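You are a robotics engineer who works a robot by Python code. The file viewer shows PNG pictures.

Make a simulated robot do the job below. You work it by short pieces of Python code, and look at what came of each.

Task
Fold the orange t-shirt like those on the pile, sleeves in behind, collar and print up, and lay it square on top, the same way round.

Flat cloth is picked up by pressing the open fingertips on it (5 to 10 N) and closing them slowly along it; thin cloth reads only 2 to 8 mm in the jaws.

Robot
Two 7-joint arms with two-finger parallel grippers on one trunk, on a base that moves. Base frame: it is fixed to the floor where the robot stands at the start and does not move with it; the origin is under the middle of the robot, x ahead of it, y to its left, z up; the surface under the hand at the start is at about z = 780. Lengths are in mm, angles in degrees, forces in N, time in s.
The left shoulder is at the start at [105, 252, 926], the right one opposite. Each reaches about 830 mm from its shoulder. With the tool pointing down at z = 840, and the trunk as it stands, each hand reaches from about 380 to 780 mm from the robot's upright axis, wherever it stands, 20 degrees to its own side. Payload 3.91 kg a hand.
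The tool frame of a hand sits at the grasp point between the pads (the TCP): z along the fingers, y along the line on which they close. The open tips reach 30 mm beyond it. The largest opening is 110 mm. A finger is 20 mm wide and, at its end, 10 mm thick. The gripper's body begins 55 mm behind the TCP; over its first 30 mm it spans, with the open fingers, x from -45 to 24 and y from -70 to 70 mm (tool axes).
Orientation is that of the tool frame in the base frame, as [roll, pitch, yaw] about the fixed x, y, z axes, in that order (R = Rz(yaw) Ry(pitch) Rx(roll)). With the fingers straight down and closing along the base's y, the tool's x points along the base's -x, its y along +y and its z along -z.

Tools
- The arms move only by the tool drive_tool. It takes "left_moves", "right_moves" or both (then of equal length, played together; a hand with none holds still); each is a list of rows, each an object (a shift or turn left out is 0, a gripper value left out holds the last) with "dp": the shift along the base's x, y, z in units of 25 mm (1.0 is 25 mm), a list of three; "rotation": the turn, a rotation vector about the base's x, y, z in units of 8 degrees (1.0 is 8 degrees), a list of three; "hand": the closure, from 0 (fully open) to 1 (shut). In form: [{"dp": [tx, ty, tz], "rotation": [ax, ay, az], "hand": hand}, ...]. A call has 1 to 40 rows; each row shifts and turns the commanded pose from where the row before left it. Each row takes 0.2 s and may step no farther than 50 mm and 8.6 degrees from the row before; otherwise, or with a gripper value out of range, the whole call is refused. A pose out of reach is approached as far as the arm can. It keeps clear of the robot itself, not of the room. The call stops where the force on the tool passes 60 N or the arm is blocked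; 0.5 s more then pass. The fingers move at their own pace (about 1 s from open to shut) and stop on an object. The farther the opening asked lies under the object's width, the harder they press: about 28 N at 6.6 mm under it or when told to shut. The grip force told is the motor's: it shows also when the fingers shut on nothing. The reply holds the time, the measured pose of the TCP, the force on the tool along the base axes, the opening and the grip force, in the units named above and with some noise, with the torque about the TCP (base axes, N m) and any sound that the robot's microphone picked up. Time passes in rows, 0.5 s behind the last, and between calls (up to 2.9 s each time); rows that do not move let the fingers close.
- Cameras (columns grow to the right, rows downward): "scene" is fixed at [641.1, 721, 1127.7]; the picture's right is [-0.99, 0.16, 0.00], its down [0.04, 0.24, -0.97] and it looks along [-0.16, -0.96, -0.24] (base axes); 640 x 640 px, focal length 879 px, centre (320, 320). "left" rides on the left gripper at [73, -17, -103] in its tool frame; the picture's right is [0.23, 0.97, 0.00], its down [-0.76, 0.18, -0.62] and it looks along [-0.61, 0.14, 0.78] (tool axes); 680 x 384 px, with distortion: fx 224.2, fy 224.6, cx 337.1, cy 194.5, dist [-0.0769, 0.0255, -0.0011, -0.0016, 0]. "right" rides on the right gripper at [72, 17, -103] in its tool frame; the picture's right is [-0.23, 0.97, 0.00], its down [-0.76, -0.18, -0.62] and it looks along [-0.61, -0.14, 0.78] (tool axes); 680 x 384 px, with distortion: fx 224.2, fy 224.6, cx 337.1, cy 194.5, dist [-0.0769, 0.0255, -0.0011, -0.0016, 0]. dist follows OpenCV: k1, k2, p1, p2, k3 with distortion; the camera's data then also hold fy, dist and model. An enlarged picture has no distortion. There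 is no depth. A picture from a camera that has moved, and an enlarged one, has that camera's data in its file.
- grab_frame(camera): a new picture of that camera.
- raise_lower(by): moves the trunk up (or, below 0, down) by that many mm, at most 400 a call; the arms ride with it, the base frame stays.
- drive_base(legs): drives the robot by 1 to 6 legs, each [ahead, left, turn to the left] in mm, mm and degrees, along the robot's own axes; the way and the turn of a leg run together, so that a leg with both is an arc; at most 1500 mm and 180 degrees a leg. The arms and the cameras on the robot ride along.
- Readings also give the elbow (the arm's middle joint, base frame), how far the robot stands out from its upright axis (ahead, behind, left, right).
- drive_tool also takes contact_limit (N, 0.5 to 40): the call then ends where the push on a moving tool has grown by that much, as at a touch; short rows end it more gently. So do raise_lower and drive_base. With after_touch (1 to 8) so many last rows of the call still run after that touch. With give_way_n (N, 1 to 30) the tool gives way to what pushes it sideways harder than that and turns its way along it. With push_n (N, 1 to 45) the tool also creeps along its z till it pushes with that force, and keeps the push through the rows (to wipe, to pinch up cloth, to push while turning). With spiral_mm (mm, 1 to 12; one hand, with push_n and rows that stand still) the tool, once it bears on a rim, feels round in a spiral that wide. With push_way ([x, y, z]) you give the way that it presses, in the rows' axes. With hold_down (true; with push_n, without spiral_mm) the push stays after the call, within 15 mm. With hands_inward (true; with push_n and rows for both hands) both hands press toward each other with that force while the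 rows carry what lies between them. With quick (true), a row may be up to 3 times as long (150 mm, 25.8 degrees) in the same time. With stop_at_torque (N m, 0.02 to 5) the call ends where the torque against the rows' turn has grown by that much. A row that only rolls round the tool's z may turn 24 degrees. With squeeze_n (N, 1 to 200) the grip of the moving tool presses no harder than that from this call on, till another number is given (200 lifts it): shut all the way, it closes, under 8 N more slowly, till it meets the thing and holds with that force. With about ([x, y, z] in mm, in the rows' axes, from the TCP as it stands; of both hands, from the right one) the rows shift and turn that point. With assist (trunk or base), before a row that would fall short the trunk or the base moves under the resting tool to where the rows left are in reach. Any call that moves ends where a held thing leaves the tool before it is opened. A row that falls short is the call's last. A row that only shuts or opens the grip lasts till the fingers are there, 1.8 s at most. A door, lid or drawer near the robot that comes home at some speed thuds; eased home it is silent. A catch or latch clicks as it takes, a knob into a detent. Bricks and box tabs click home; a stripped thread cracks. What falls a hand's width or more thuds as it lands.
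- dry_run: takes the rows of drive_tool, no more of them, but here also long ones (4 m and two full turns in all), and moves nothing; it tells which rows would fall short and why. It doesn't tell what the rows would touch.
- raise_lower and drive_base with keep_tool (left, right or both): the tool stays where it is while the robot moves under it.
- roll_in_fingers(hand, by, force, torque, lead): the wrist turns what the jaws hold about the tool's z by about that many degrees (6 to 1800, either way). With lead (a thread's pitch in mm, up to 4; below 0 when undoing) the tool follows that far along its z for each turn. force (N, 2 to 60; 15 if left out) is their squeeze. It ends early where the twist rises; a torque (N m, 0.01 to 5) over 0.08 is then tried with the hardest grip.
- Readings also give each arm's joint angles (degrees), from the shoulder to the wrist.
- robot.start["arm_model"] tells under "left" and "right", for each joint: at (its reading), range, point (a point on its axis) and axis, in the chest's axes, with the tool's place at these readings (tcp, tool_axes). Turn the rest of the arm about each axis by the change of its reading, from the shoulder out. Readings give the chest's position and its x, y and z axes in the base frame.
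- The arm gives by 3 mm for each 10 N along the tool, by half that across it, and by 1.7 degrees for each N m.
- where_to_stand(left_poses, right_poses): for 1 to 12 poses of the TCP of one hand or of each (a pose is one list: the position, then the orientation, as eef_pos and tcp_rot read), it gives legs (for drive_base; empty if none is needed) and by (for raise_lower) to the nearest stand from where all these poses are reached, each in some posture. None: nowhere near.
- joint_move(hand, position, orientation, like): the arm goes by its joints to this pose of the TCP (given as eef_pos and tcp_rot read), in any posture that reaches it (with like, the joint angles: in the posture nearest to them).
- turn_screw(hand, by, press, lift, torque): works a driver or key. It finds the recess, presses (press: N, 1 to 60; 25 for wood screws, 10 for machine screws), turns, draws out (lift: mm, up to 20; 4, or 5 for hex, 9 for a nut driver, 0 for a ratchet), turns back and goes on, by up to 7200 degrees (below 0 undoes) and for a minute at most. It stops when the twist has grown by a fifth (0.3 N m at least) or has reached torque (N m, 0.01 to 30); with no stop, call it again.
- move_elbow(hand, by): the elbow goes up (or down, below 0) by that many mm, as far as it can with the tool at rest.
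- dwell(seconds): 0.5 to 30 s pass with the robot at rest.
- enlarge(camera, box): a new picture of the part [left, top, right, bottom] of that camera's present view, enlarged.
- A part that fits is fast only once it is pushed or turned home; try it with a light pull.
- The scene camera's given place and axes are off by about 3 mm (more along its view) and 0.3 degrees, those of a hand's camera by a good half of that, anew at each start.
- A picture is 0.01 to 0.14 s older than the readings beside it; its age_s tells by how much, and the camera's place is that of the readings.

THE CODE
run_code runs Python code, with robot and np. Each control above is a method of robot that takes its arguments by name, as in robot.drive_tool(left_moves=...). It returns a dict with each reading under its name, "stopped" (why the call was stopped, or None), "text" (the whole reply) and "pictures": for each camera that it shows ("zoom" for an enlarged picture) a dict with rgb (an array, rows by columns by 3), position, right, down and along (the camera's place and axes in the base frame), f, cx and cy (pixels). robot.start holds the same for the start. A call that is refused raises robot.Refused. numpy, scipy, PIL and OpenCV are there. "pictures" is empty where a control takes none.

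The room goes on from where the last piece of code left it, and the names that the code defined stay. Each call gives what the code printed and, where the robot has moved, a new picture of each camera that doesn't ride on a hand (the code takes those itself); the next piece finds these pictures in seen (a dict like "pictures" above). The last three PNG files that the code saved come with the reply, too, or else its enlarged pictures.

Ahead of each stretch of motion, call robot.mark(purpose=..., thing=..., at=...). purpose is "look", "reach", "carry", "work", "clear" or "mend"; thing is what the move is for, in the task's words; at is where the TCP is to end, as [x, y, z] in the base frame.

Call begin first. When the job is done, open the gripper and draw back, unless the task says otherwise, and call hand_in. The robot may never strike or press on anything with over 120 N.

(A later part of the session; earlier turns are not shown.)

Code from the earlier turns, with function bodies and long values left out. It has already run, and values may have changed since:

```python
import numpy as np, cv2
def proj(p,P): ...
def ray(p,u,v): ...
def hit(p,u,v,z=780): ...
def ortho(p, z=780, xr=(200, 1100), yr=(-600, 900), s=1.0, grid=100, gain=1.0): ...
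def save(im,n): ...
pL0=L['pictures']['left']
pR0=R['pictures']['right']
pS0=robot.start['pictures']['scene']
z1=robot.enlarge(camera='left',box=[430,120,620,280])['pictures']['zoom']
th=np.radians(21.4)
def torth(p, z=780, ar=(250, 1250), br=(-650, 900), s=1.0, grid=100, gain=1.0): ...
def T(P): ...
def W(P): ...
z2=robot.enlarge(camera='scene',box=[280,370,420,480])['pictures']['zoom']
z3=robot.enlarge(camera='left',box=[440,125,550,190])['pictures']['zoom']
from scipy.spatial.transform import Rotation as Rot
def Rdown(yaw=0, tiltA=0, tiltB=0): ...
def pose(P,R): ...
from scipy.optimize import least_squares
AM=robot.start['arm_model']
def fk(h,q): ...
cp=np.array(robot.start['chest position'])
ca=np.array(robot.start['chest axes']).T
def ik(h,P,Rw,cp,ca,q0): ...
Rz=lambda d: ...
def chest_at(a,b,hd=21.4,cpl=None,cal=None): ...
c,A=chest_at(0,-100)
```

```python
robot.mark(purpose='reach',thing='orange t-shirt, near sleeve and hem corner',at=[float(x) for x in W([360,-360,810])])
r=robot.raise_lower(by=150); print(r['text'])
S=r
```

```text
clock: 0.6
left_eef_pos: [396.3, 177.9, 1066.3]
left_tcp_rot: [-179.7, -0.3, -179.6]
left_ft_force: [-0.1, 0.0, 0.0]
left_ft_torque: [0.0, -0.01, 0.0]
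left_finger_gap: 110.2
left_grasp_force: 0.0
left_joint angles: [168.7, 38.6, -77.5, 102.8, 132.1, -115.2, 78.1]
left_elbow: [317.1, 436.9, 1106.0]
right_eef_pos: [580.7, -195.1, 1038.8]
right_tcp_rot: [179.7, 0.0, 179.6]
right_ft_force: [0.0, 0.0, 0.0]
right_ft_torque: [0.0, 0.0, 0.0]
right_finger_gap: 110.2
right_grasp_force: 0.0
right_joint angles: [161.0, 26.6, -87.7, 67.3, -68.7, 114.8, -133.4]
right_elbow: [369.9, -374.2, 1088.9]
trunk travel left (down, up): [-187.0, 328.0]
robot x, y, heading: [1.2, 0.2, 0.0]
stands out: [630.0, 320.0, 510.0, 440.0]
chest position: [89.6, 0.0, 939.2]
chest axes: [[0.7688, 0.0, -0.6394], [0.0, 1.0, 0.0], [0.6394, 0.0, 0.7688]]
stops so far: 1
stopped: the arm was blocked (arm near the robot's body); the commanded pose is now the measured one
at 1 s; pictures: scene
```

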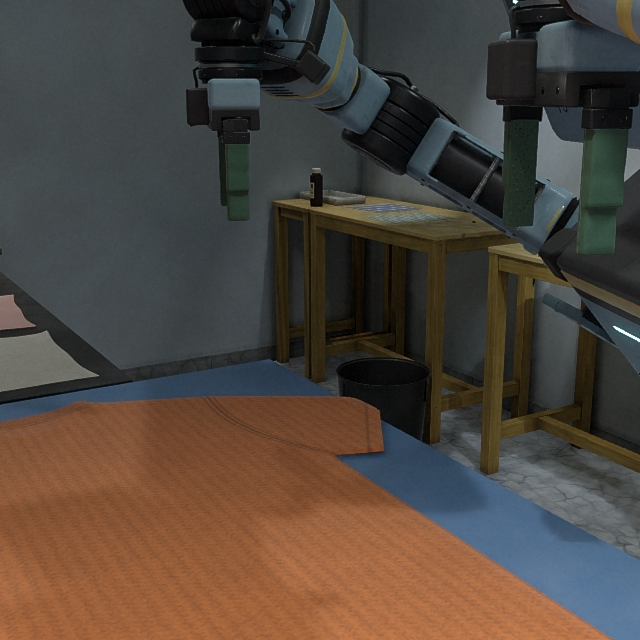

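```python
robot.mark(purpose='reach',thing='orange t-shirt, near sleeve and hem corner',at=[float(x) for x in W([360,-360,810])])
r=robot.drive_base(legs=[[12,-98,21.4]]); print(r['text']); S=r
print(T(list(r['robot x, y, heading'][:2])+[0]),T(r['left_eef_pos']),T(r['right_eef_pos']))
def grab(c): return robot.grab_frame(camera=c)['pictures'][c]
pL1=grab('left'); pR1=grab('right')
save(torth(pL1,gain=1.4,ar=(200,1150),br=(-700,700)),'oL.png'); save(torth(pR1,ar=(200,1150),br=(-700,700)),'oR.png')
```

```text
clock: 2.5
left_eef_pos: [332.3, 218.4, 1066.4]
left_tcp_rot: [-179.7, -0.3, -157.8]
left_ft_force: [-0.3, -0.2, 0.6]
left_ft_torque: [0.03, -0.05, 0.0]
left_finger_gap: 110.2
left_grasp_force: 0.0
left_joint angles: [168.7, 38.6, -77.5, 102.8, 132.1, -115.2, 78.1]
left_elbow: [163.0, 430.0, 1106.2]
right_eef_pos: [642.4, -59.3, 1038.7]
right_tcp_rot: [179.7, 0.1, -158.6]
right_ft_force: [-0.1, 0.0, 0.2]
right_ft_torque: [0.0, -0.01, 0.01]
right_finger_gap: 110.2
right_grasp_force: 0.0
right_joint angles: [161.0, 26.6, -87.7, 67.3, -68.7, 114.8, -133.4]
right_elbow: [513.1, -303.0, 1089.2]
trunk travel left (down, up): [-187.0, 328.0]
robot x, y, heading: [30.0, -90.5, 21.9]
stands out: [630.0, 320.0, 510.0, 440.0]
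chest position: [113.7, -60.7, 939.1]
chest axes: [[0.7137, 0.2859, -0.6395], [-0.3717, 0.9284, 0.0002], [0.5937, 0.2375, 0.7688]]
stops so far: 1
[ -5.08967451 -95.20685487   0.        ] [ 389.07893731   82.09403475 1066.4       ] [ 576.4730628  -289.60845614 1038.7       ]
at 2 s; pictures: scene, oL.png, oR.png
```

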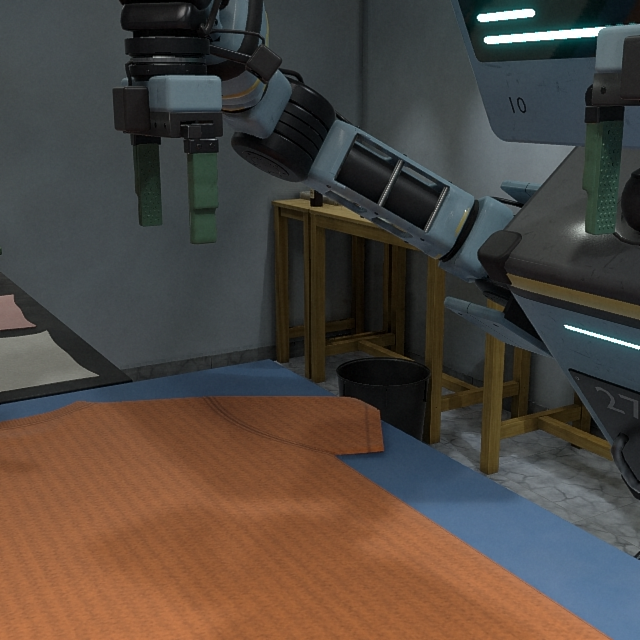

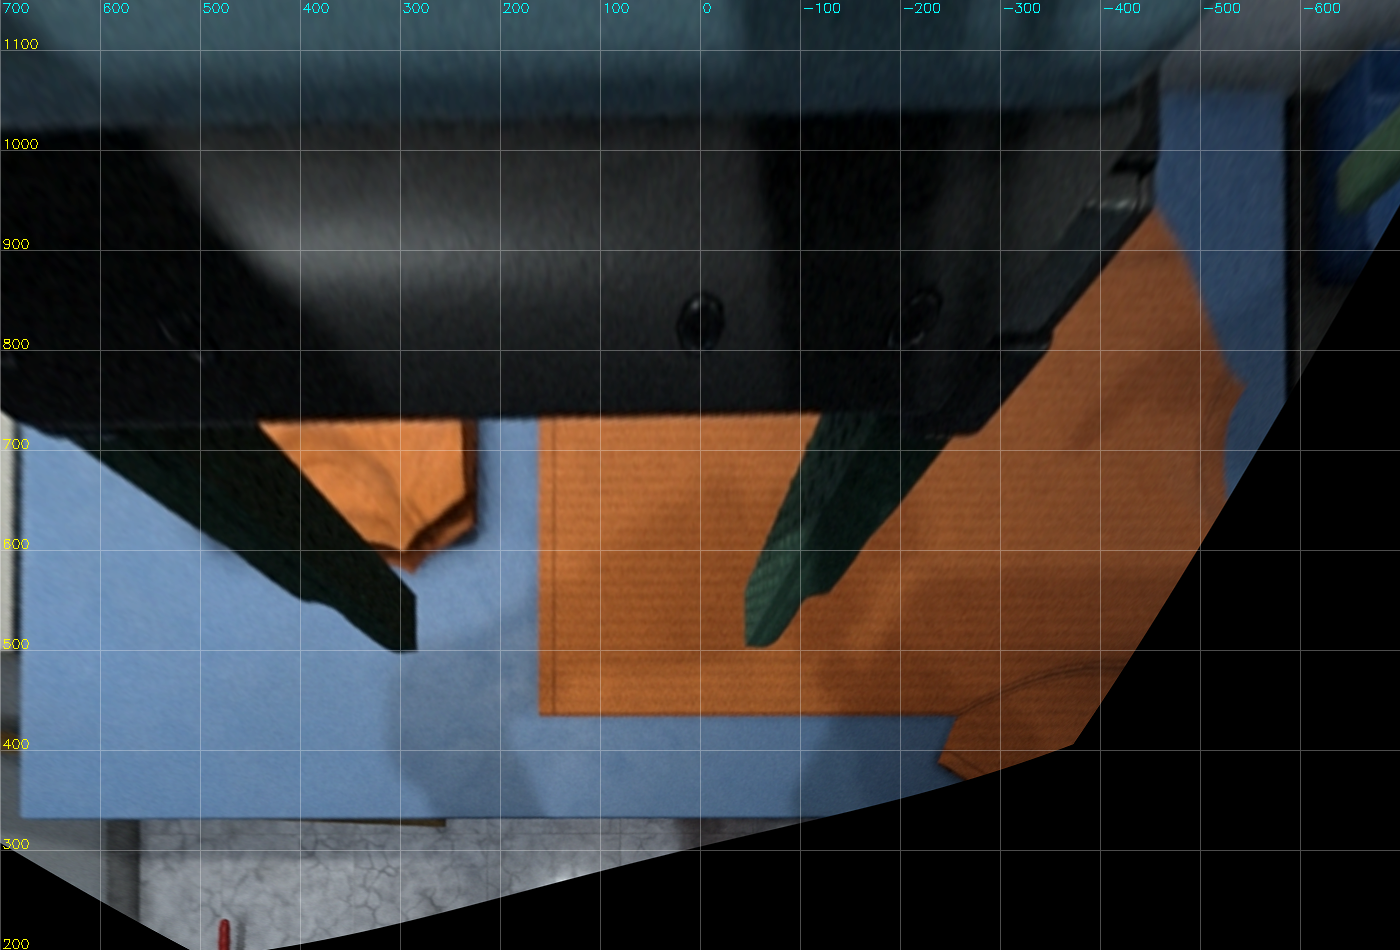

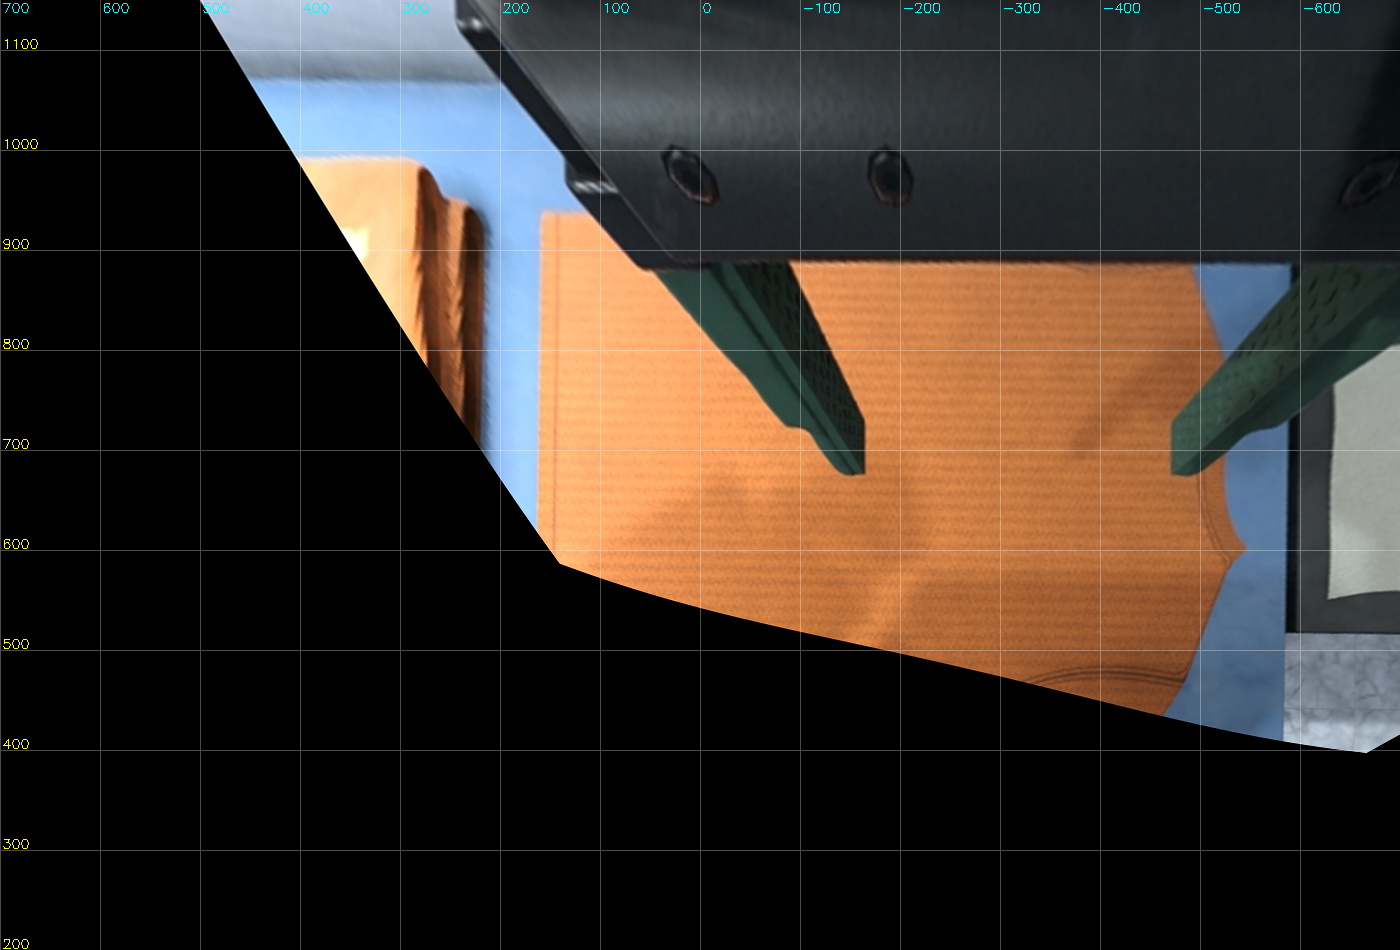

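```python
from scipy.spatial.transform import Slerp
from scipy.interpolate import CubicSpline, PchipInterpolator
def cur(h):
    return T(S[h+'_eef_pos']), Rot.from_euler('xyz',S[h+'_tcp_rot'],degrees=True)
def clos(mm): return float(np.clip(1-mm/110.,0,1))
def rows_from(h,Ps,Rs,Hs=None):
    P0,R0=cur(h); rows=[]
    for i,(P,Rr) in enumerate(zip(Ps,Rs)):
        d=W(np.array(P,float)-P0); rv=np.degrees((Rr*R0.inv()).as_rotvec())
        row={'dp':[float(x) for x in d/25],'rotation':[float(x) for x in rv/8]}
        if Hs is not None and Hs[i] is not None: row['hand']=float(Hs[i])
        rows.append(row); P0=np.array(P,float); R0=Rr
    return rows
def ease(n,k=0.6):
    t=np.arange(1,n+1)/n; return (1-k)*t+k*(0.5-0.5*np.cos(np.pi*t))
def path(h,wps,Rend,n,hand=None,k=0.6,rot_span=(0,1),hand_from=0):
    P0,R0=cur(h); pts=np.array([P0]+[np.array(w,float) for w in wps])
    d=np.r_[0,np.cumsum(np.linalg.norm(np.diff(pts,axis=0),axis=1)+1e-6)]; d/=d[-1]
    s=ease(n,k); Ps=PchipInterpolator(d,pts)(s)
    Rend=R0 if Rend is None else Rend
    sl=Slerp([0,1],Rot.concatenate([R0,Rend]))
    Rs=[sl(float(np.clip((x-rot_span[0])/(rot_span[1]-rot_span[0]),0,1))) for x in s]
    return rows_from(h,Ps,Rs,[hand if i>=hand_from else None for i in range(n)])
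def show(r):
    for h in('left','right'):
        Rr=Rot.from_euler('z',-th)*Rot.from_euler('xyz',r[h+'_tcp_rot'],degrees=True)
        print(h,T(r[h+'_eef_pos']).round(1),'z-axis',Rr.as_matrix()[:,2].round(3),'y-axis',Rr.as_matrix()[:,1].round(3),'F',r[h+'_ft_force'],'Tq',r[h+'_ft_torque'],'gap',r[h+'_finger_gap'],r[h+'_grasp_force'],'q',r[h+'_joint angles'],'elb',T(r[h+'_elbow']).round())
    print('base',T(list(r['robot x, y, heading'][:2])+[0]).round(1),r['robot x, y, heading'][2],'chest',T(r['chest position']).round(),'t',r['clock'],'stopped',r['stopped'])
    ex=[l for l in r['text'].split('\n') if not l.startswith(('left_','right_','clock','trunk travel','robot x','chest','stands'))]
    print(ex)
def go(l=None,r=None,**kw):
    global S
    a={}
    if l is not None:a['left_moves']=l
    if r is not None:a['right_moves']=r
    S=robot.drive_tool(**a,**kw); show(S); return S
def dry(l=None,r=None):
    a={}
    if l is not None:a['left_moves']=l
    if r is not None:a['right_moves']=r
    print(robot.dry_run(**a)['text'])
lm=path('left',[(440,135,960),(456,148,860)],Rdown(-90),14,clos(30))
rm=path('right',[(420,-350,940),(362,-362,860)],Rdown(-90),14,clos(30))
dry(lm,rm)
ps=seen['scene']
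for uv in[(480,252),(505,290),(572,372),(612,440),(635,495),(445,300)]:
    o,d=ray(ps,*uv); oT=T(o); dT=T(d)
    print(uv,[ (oT+dT*(b-oT[1])/dT[1]).round() for b in(0,-95,-190)])
```

```text
every row is in reach
(480, 252) [array([ 478.,    0., 1030.]), array([ 395.,  -95., 1009.]), array([ 312., -190.,  988.])]
(505, 290) [array([ 455.,    0., 1002.]), array([367., -95., 975.]), array([ 279., -190.,  948.])]
(572, 372) [array([385.,   0., 933.]), array([281., -95., 890.]), array([ 178., -190.,  848.])]
(612, 440) [array([335.,   0., 869.]), array([221., -95., 813.]), array([ 107., -190.,  757.])]
(635, 495) [array([302.,   0., 814.]), array([180., -95., 746.]), array([  59., -190.,  678.])]
(445, 300) [array([ 506.,    0., 1001.]), array([429., -95., 974.]), array([ 352., -190.,  946.])]
at 2 s; pictures: scene
```

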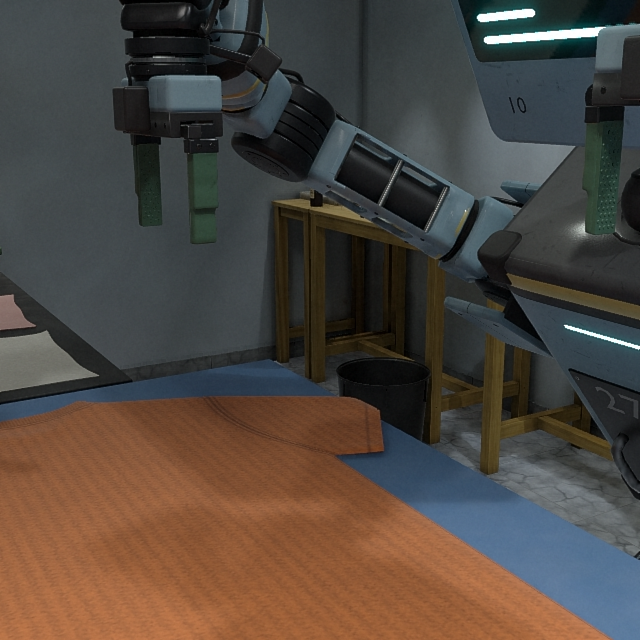

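```python
robot.mark(purpose='reach',thing='orange t-shirt, near sleeve and hem corner',at=[float(x) for x in W([362,-362,810])])
go(lm,rm)
pL2=grab('left'); pR2=grab('right')
def big(p,g=1.0,f=2): return np.clip(cv2.resize(p['rgb'],None,fx=f,fy=f,interpolation=cv2.INTER_CUBIC)*float(g),0,255).astype(np.uint8)
save(big(pL2,1.4),'l.png'); save(big(pR2),'r.png')
save(np.hstack([torth(pL2,ar=(330,600),br=(20,260),s=3,grid=20,gain=1.4),torth(pR2,ar=(250,520),br=(-500,-260),s=3,grid=20)]),'o.png')
```

```text
Traceback (most recent call last):
  File "code9", line 3, in <module>
    go(lm,rm)
    ~~^^^^^^^
  File "code8", line 37, in go
    S=robot.drive_tool(**a,**kw); show(S); return S
Refused: row 7 steps farther than a row can; nothing moved
at 2 s; pictures: scene
```

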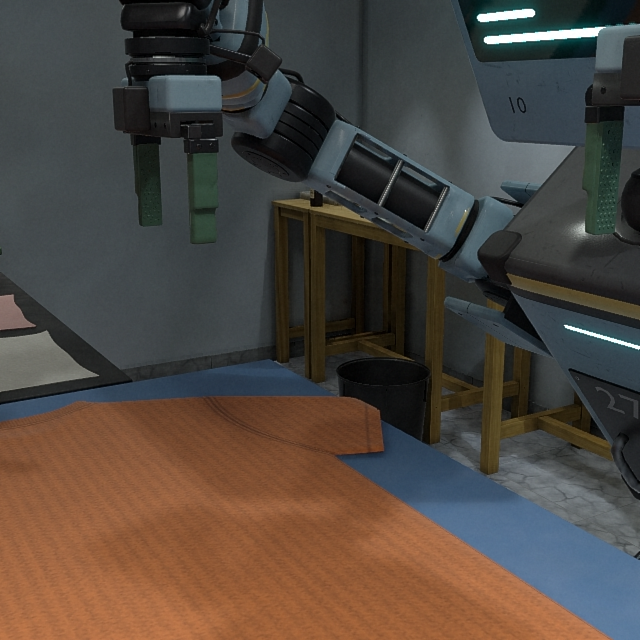

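```python
def chk(rows): return max(np.linalg.norm(r.get('dp',[0,0,0]))*25 for r in rows).round(1),max(np.linalg.norm(r.get('rotation',[0,0,0]))*8 for r in rows).round(1)
lm=path('left',[(440,135,960),(456,148,860)],Rdown(-90),15,clos(30))
rm=path('right',[(420,-350,940),(362,-362,860)],Rdown(-90),15,clos(30))
print(chk(lm),chk(rm))
go(lm,rm)
pL2=grab('left'); pR2=grab('right')
def big(p,g=1.0,f=2): return np.clip(cv2.resize(p['rgb'],None,fx=f,fy=f,interpolation=cv2.INTER_CUBIC)*float(g),0,255).astype(np.uint8)
save(big(pL2,1.4),'l.png'); save(big(pR2),'r.png')
save(np.hstack([torth(pL2,ar=(330,600),br=(20,260),s=3,grid=20,gain=1.4),torth(pR2,ar=(250,520),br=(-500,-260),s=3,grid=20)]),'o.png')
```

```text
(np.float64(19.9), np.float64(8.1)) (np.float64(25.7), np.float64(8.0))
left [455.3 148.5 859.6] z-axis [-0.    -0.002 -1.   ] y-axis [ 1.  0. -0.] F [-0.2, -0.1, 0.6] Tq [-0.01, -0.02, 0.04] gap 30.6 0.1 q [138.4, 54.1, -77.4, 118.6, 104.3, -104.5, -23.6] elb [311. 408. 965.]
right [ 361.2 -361.8  859.8] z-axis [ 0.002 -0.    -1.   ] y-axis [ 1.    -0.002  0.002] F [0.2, -0.3, 0.3] Tq [0.04, 0.03, 0.01] gap 29.9 0.1 q [152.8, 66.9, -87.3, 137.7, -66.1, 99.0, -16.5] elb [ 249. -643.  989.]
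base [ -5.1 -95.4   0. ] 21.9 chest [ 84. -98. 939.] t 5.9 stopped None
["left joints allow a turn about the tool's z of: [150.0, -200.0]", "right joints allow a turn about the tool's z of: [190.0, -160.0]", 'stops so far: 1']
at 6 s; pictures: scene, l.png, r.png, o.png
```

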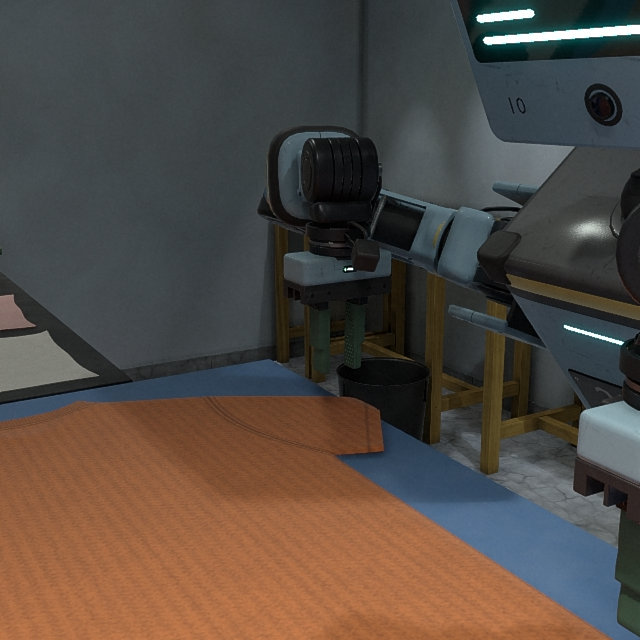

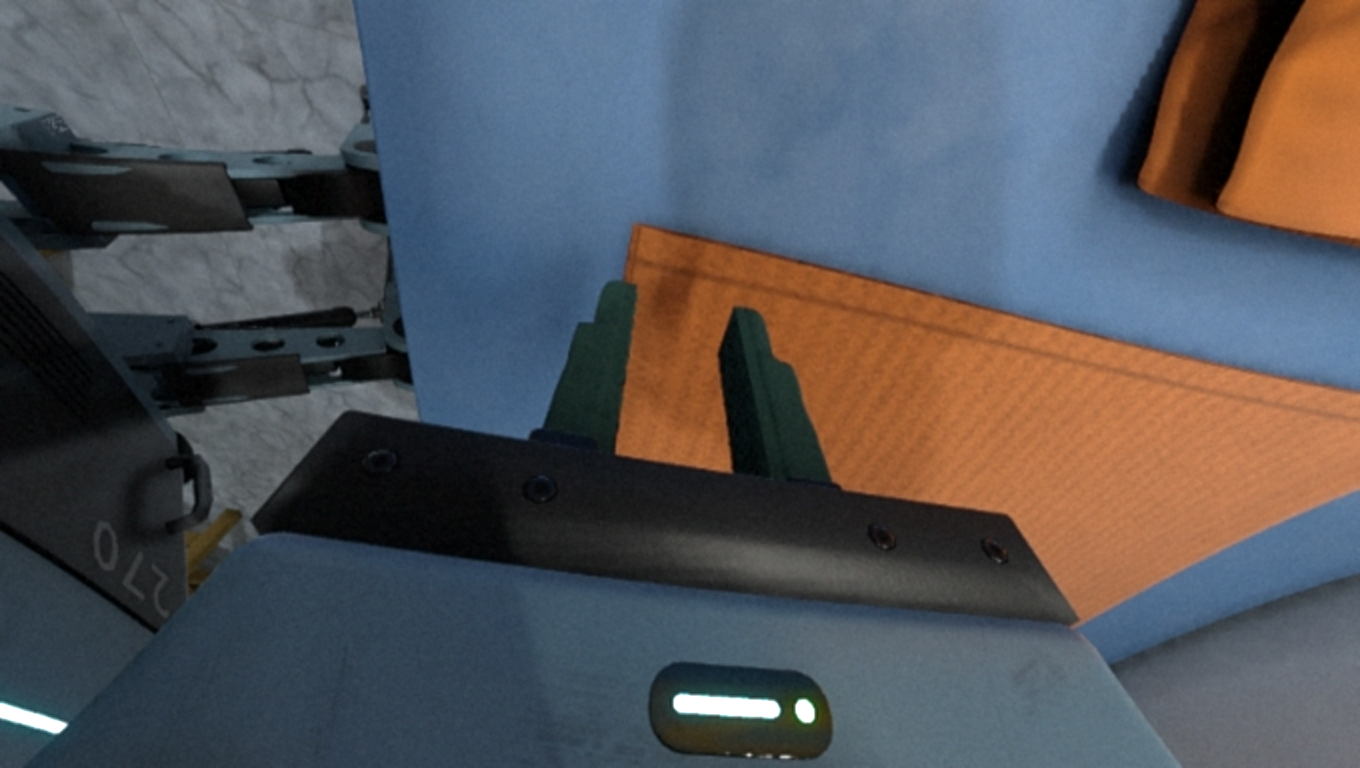

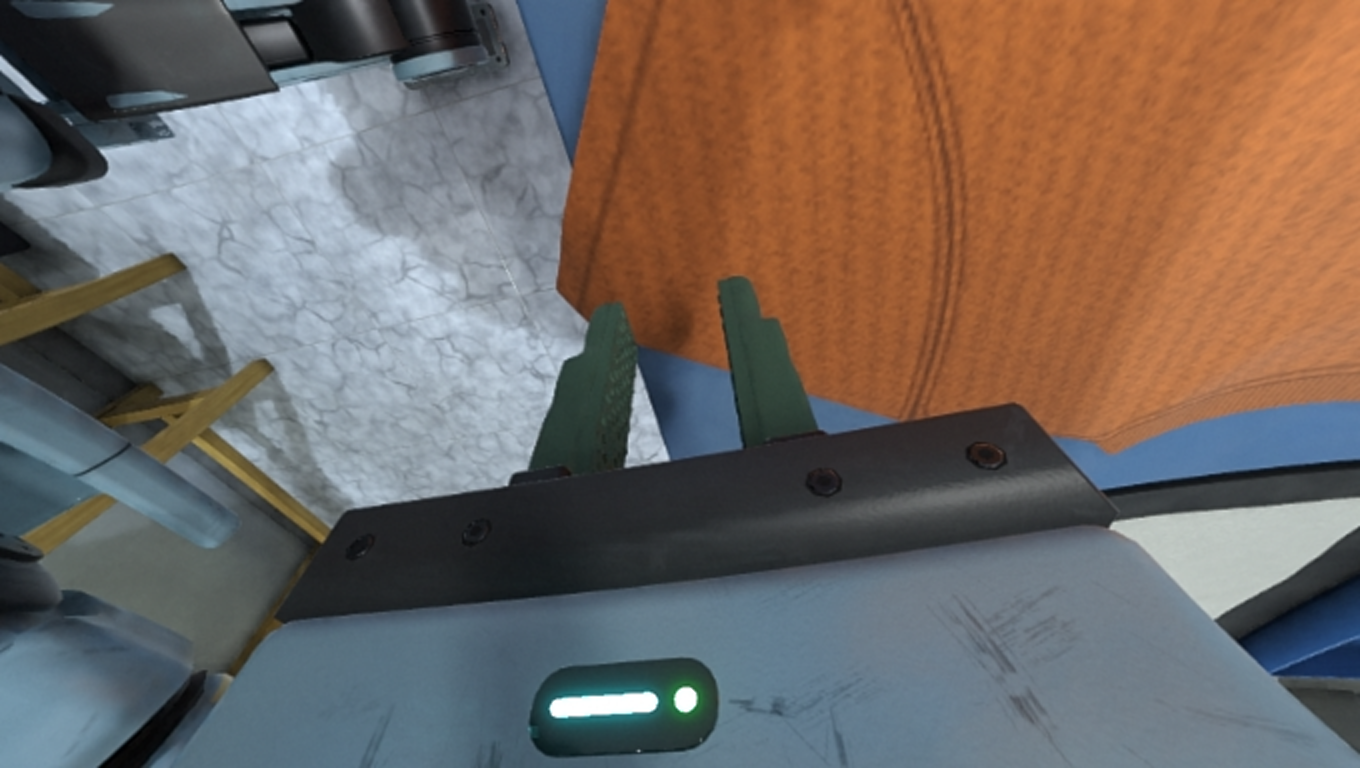

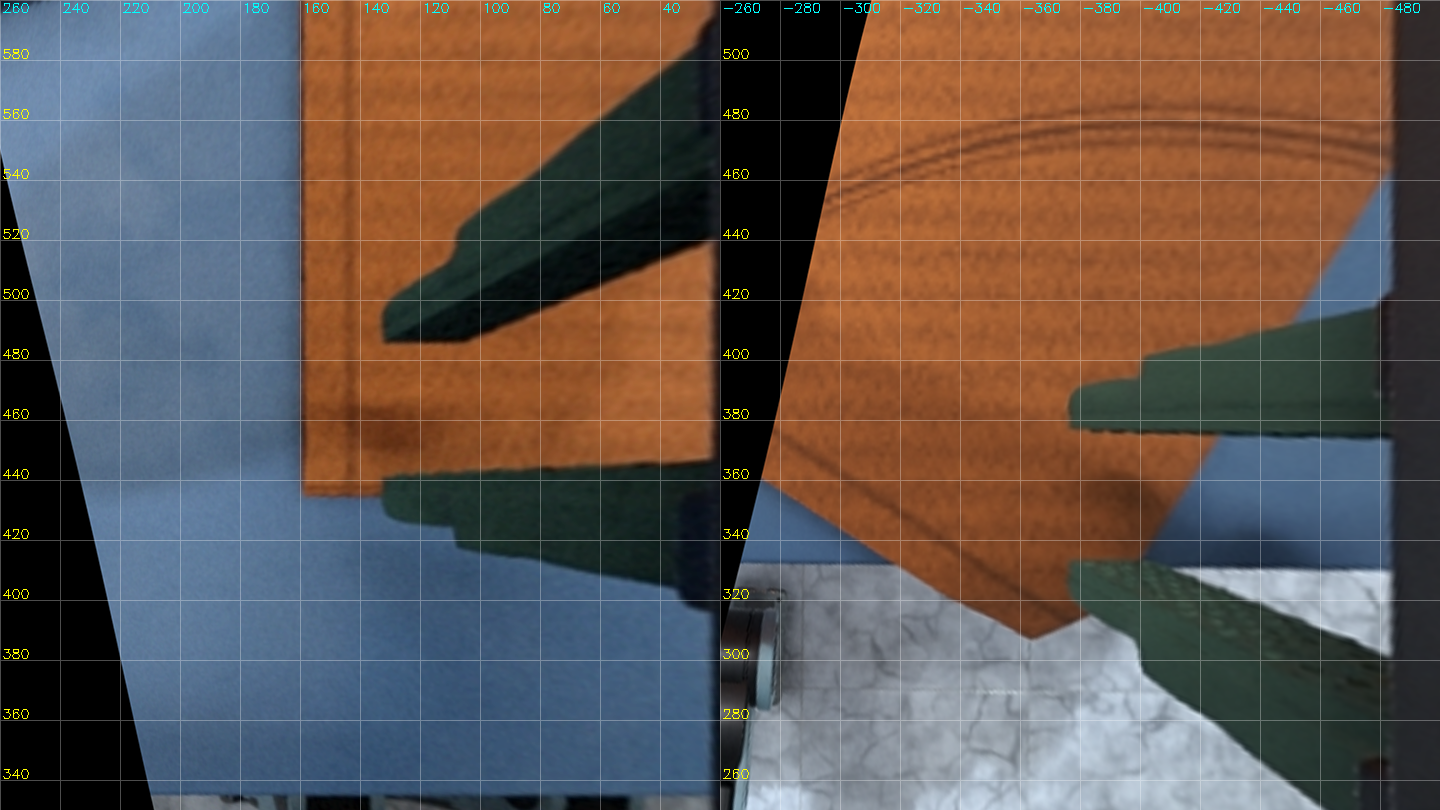

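```python
lm=path('left',[(461,149,816)],Rdown(-90),4,clos(40))
rm=path('right',[(364,-360,816)],Rdown(-90),4,clos(40))
go(lm,rm)
still=[{'dp':[0,0,0]} for _ in range(4)]
go(still,still,push_n=7)
```

```text
left [461.2 148.6 815.9] z-axis [-0. -0. -1.] y-axis [ 1.  0. -0.] F [-0.2, -0.3, 0.4] Tq [0.02, -0.03, 0.04] gap 40.3 0.1 q [134.4, 55.0, -80.9, 120.0, 98.9, -99.8, -24.5] elb [310. 412. 949.]
right [ 364.7 -359.4  816.3] z-axis [ 0.002 -0.    -1.   ] y-axis [ 1.    -0.002  0.002] F [-0.1, -0.4, 0.6] Tq [0.05, -0.01, 0.01] gap 40.0 0.0 q [146.7, 67.5, -90.2, 140.2, -74.0, 94.9, -16.1] elb [ 251. -645.  972.]
base [ -5.1 -95.4   0. ] 21.9 chest [ 84. -98. 940.] t 7.1 stopped None
["left joints allow a turn about the tool's z of: [140.0, -200.0]", "right joints allow a turn about the tool's z of: [190.0, -150.0]", 'stops so far: 1']
left [461.4 148.9 811.1] z-axis [ 0.005  0.    -1.   ] y-axis [ 1.    -0.     0.005] F [-0.5, -0.1, 6.9] Tq [0.06, -0.1, 0.04] gap 40.3 0.1 q [133.7, 55.1, -81.1, 120.3, 98.0, -99.2, -24.5] elb [308. 412. 947.]
right [ 364.4 -360.2  811.4] z-axis [ 0.003 -0.    -1.   ] y-axis [ 1.    -0.002  0.003] F [0.4, -0.3, 7.3] Tq [0.02, 0.04, 0.01] gap 40.0 0.0 q [145.9, 67.8, -90.5, 140.5, -75.1, 94.4, -16.2] elb [ 251. -646.  969.]
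base [ -5.1 -95.4   0. ] 21.9 chest [ 83. -98. 940.] t 8.1 stopped None
["left joints allow a turn about the tool's z of: [140.0, -200.0]", "right joints allow a turn about the tool's z of: [190.0, -150.0]", 'stops so far: 1']
at 8 s; pictures: scene
```

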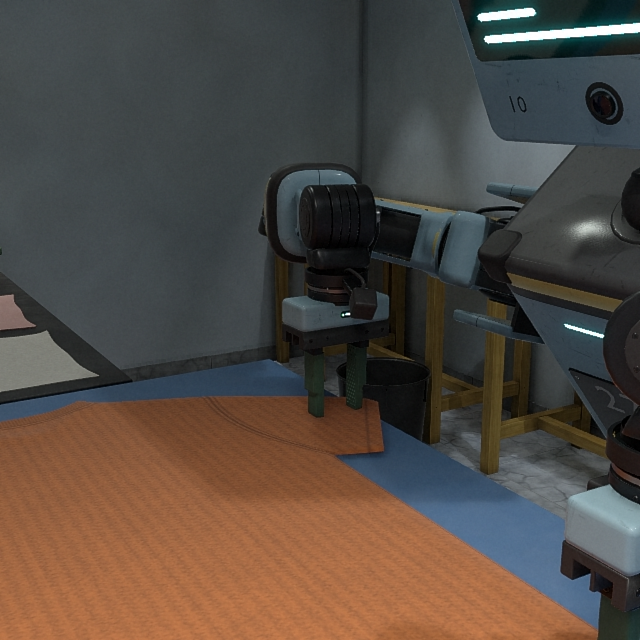

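```python
robot.mark(purpose='work',thing='orange t-shirt, pinch the near side',at=[float(x) for x in S['right_eef_pos']])
cl=[{'hand':clos(g)} for g in(33,26,19,12,0)]
go(cl,cl,push_n=7)
def zoom(c,box): return robot.enlarge(camera=c,box=box)['pictures']['zoom']
a=zoom('left',[230,90,450,230]); b=zoom('right',[230,90,450,230])
save(np.vstack([big(a,1.5,1.5),big(b,1,1.5)]),'o.png')
save(zoom('scene',[230,330,430,480])['rgb'],'s.png')
```

```text
left [462.  149.1 811.2] z-axis [ 0.002  0.    -1.   ] y-axis [1.    0.002 0.002] F [-0.1, -0.1, 6.2] Tq [0.07, -0.08, 0.04] gap 4.3 28.5 q [133.6, 55.1, -80.9, 120.0, 98.1, -99.4, -24.5] elb [310. 411. 946.]
right [ 364.3 -359.9  811.4] z-axis [ 0.002  0.    -1.   ] y-axis [1.    0.003 0.002] F [0.4, -0.4, 8.1] Tq [0.0, -0.02, 0.01] gap 5.0 5.1 q [145.4, 67.8, -90.0, 140.5, -75.0, 94.6, -16.4] elb [ 251. -645.  968.]
base [ -5.1 -95.4   0. ] 21.9 chest [ 83. -98. 940.] t 15.3 stopped None
["left joints allow a turn about the tool's z of: [140.0, -200.0]", "right joints allow a turn about the tool's z of: [190.0, -150.0]", 'stops so far: 1']
at 15 s; pictures: scene, o.png, s.png
```

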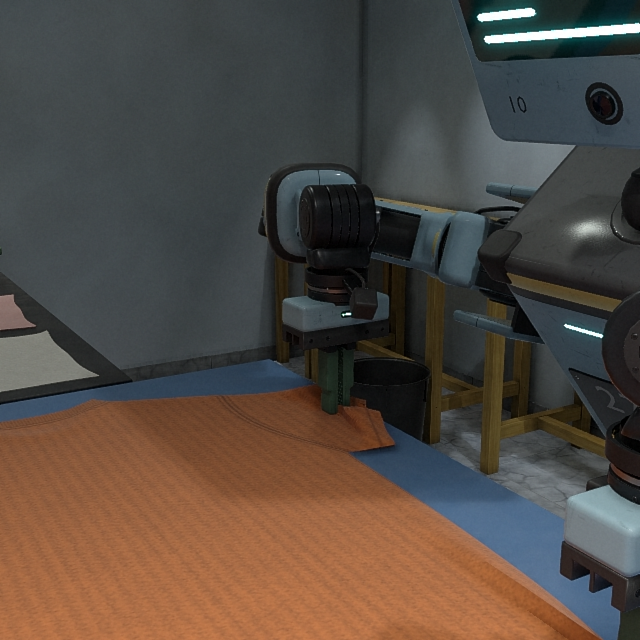

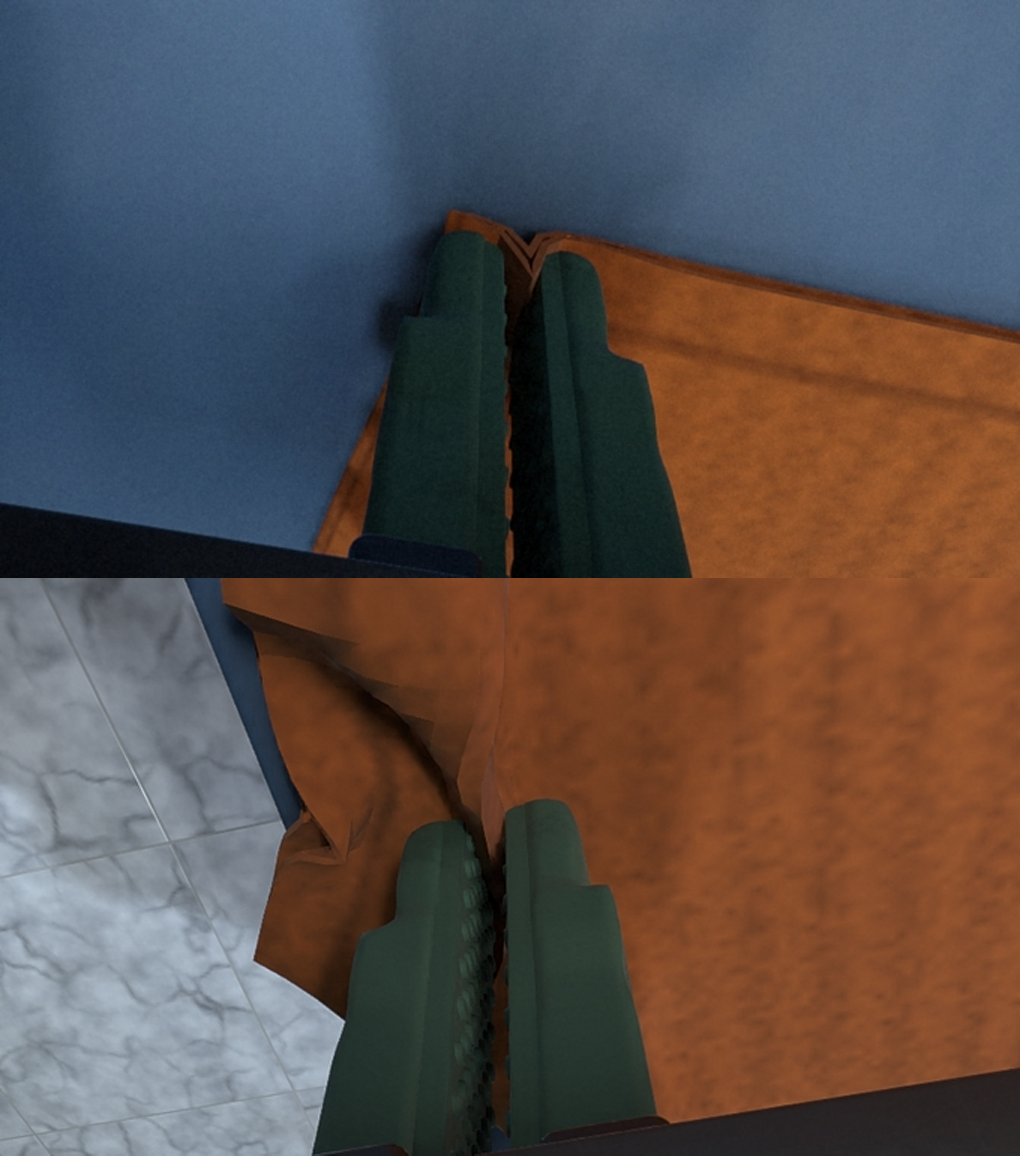

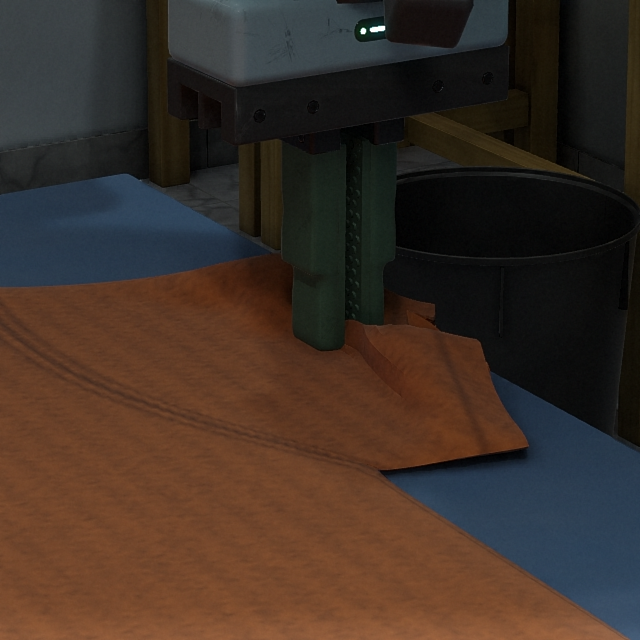

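```python
sc=grab('scene')
print([T(hit(pS0,*uv,781)).round() for uv in[(82,402),(335,455)]])
save(np.hstack([torth(pS0,z=781,ar=(300,750),br=(-620,100),grid=50),torth(sc,z=781,ar=(300,750),br=(-620,100),grid=50)]),'o.png')
def arc(P0,a_end,z_end,hgt,n,b_end=None,k=0.5):
    s=ease(n,k); ph=np.pi*s
    u=0.6*(-np.cos(ph))+0.4*(2*s-1)
    a=(P0[0]+a_end)/2+u*(a_end-P0[0])/2
    z=P0[2]+(z_end-P0[2])*s+hgt*np.sin(ph)
    b=P0[1]+((b_end if b_end is not None else P0[1])-P0[1])*s
    return np.c_[a,b,z],s
N=20
PL,s=arc(cur('left')[0],580,826,42,N); PR,_=arc(cur('right')[0],678,828,125,N)
RL=[Rdown(-90,-20*x) for x in s]; RR=[Rdown(-90,0) for x in s]
lm=rows_from('left',PL,RL); rm=rows_from('right',PR,RR)
print(np.c_[PL,PR].round()); dry(lm,rm)
robot.mark(purpose='work',thing='orange t-shirt, fold the near side and sleeve in',at=[float(x) for x in W(PR[-1])])
go(lm[:11],rm[:11])
save(big(grab('left'),1.4),'l.png')
```

```text
[array([ 600., -551.,  781.]), array([ 427., -263.,  781.])]
[[ 463.  149.  815.  368. -360.  823.]
 [ 466.  149.  820.  374. -360.  837.]
 [ 469.  149.  826.  382. -360.  853.]
 [ 473.  149.  832.  393. -360.  870.]
 [ 478.  149.  839.  407. -360.  888.]
 [ 485.  149.  845.  424. -360.  905.]
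 [ 492.  149.  851.  445. -360.  920.]
 [ 501.  149.  855.  469. -360.  933.]
 [ 511.  149.  859.  494. -360.  941.]
 [ 521.  149.  861.  521. -360.  945.]
 [ 531.  149.  861.  548. -360.  943.]
 [ 541.  149.  859.  574. -360.  937.]
 [ 550.  149.  856.  597. -360.  927.]
 [ 557.  149.  852.  618. -360.  913.]
 [ 564.  149.  848.  635. -360.  898.]
 [ 569.  149.  843.  650. -360.  882.]
 [ 573.  149.  838.  660. -360.  866.]
 [ 576.  149.  833.  668. -360.  851.]
 [ 579.  149.  829.  674. -360.  839.]
 [ 580.  149.  826.  678. -360.  828.]]
every row is in reach
left [531.9 149.  857. ] z-axis [-0.193  0.002 -0.981] y-axis [ 0.981 -0.003 -0.193] F [-0.2, -0.3, 0.4] Tq [0.02, -0.08, 0.04] gap 4.0 28.7 q [143.0, 43.1, -88.8, 92.7, 109.1, -106.8, -38.0] elb [352. 361. 987.]
right [ 548.1 -360.2  939.7] z-axis [-0.002 -0.002 -1.   ] y-axis [ 1.    -0.005 -0.002] F [-0.3, -0.4, 0.3] Tq [0.06, -0.02, 0.01] gap 4.3 3.6 q [151.8, 44.9, -86.4, 91.0, -73.3, 108.7, -39.9] elb [ 341. -562. 1024.]
base [ -5.1 -95.4   0. ] 21.9 chest [ 84. -98. 938.] t 18.6 stopped None
["left joints allow a turn about the tool's z of: [130.0, -220.0]", "right joints allow a turn about the tool's z of: [210.0, -130.0]", 'stops so far: 1']
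at 19 s; pictures: scene, o.png, l.png
```

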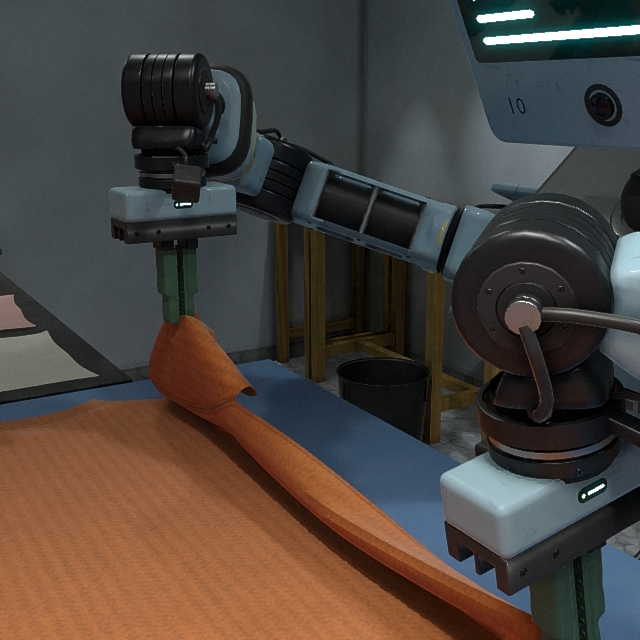

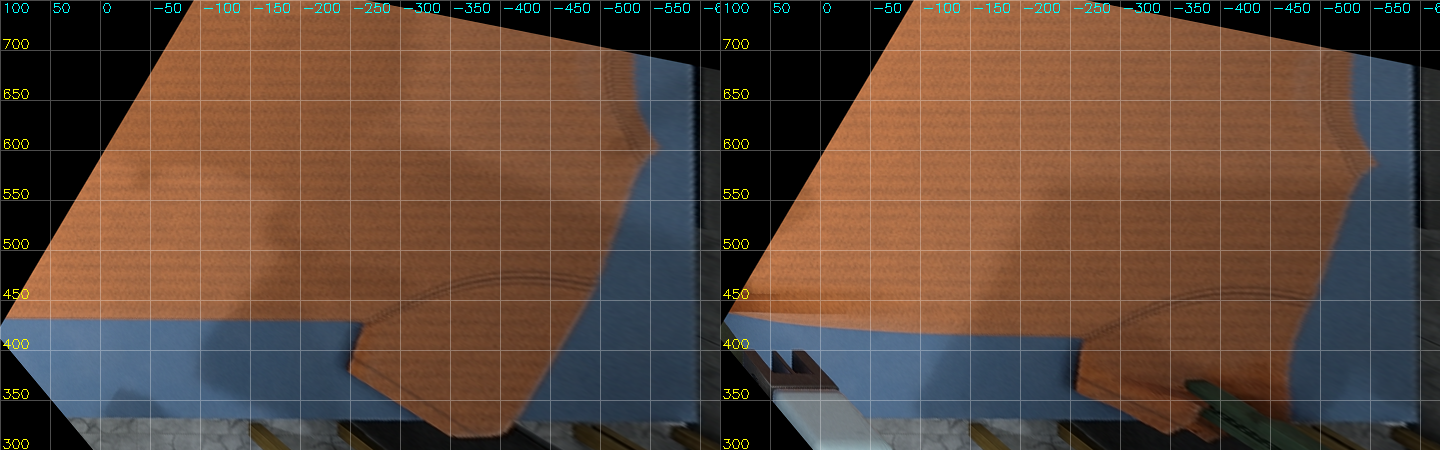

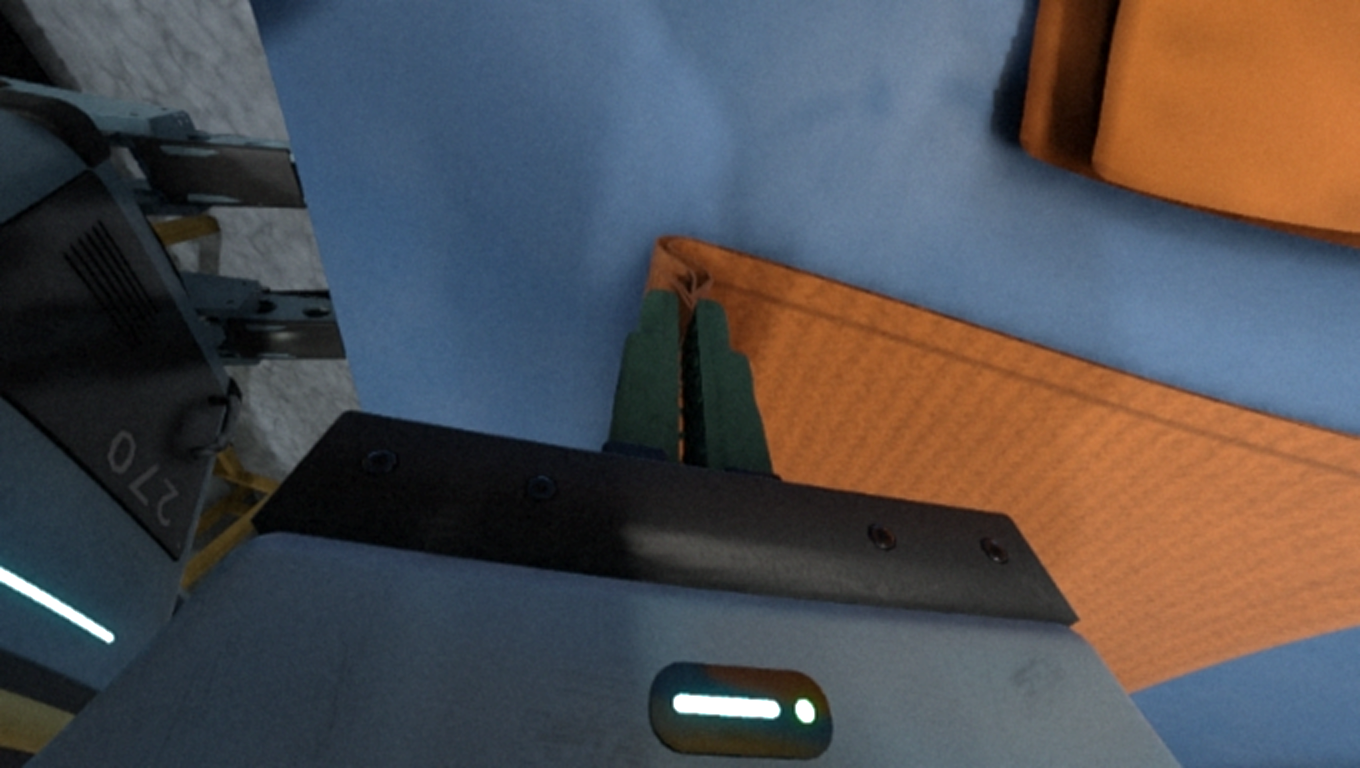

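```python
save(big(zoom('scene',[130,280,490,640]),1.3,1.6),'s.png')
save(big(grab('right')),'r.png')
```

```text
at 20 s; pictures: s.png, r.png
```

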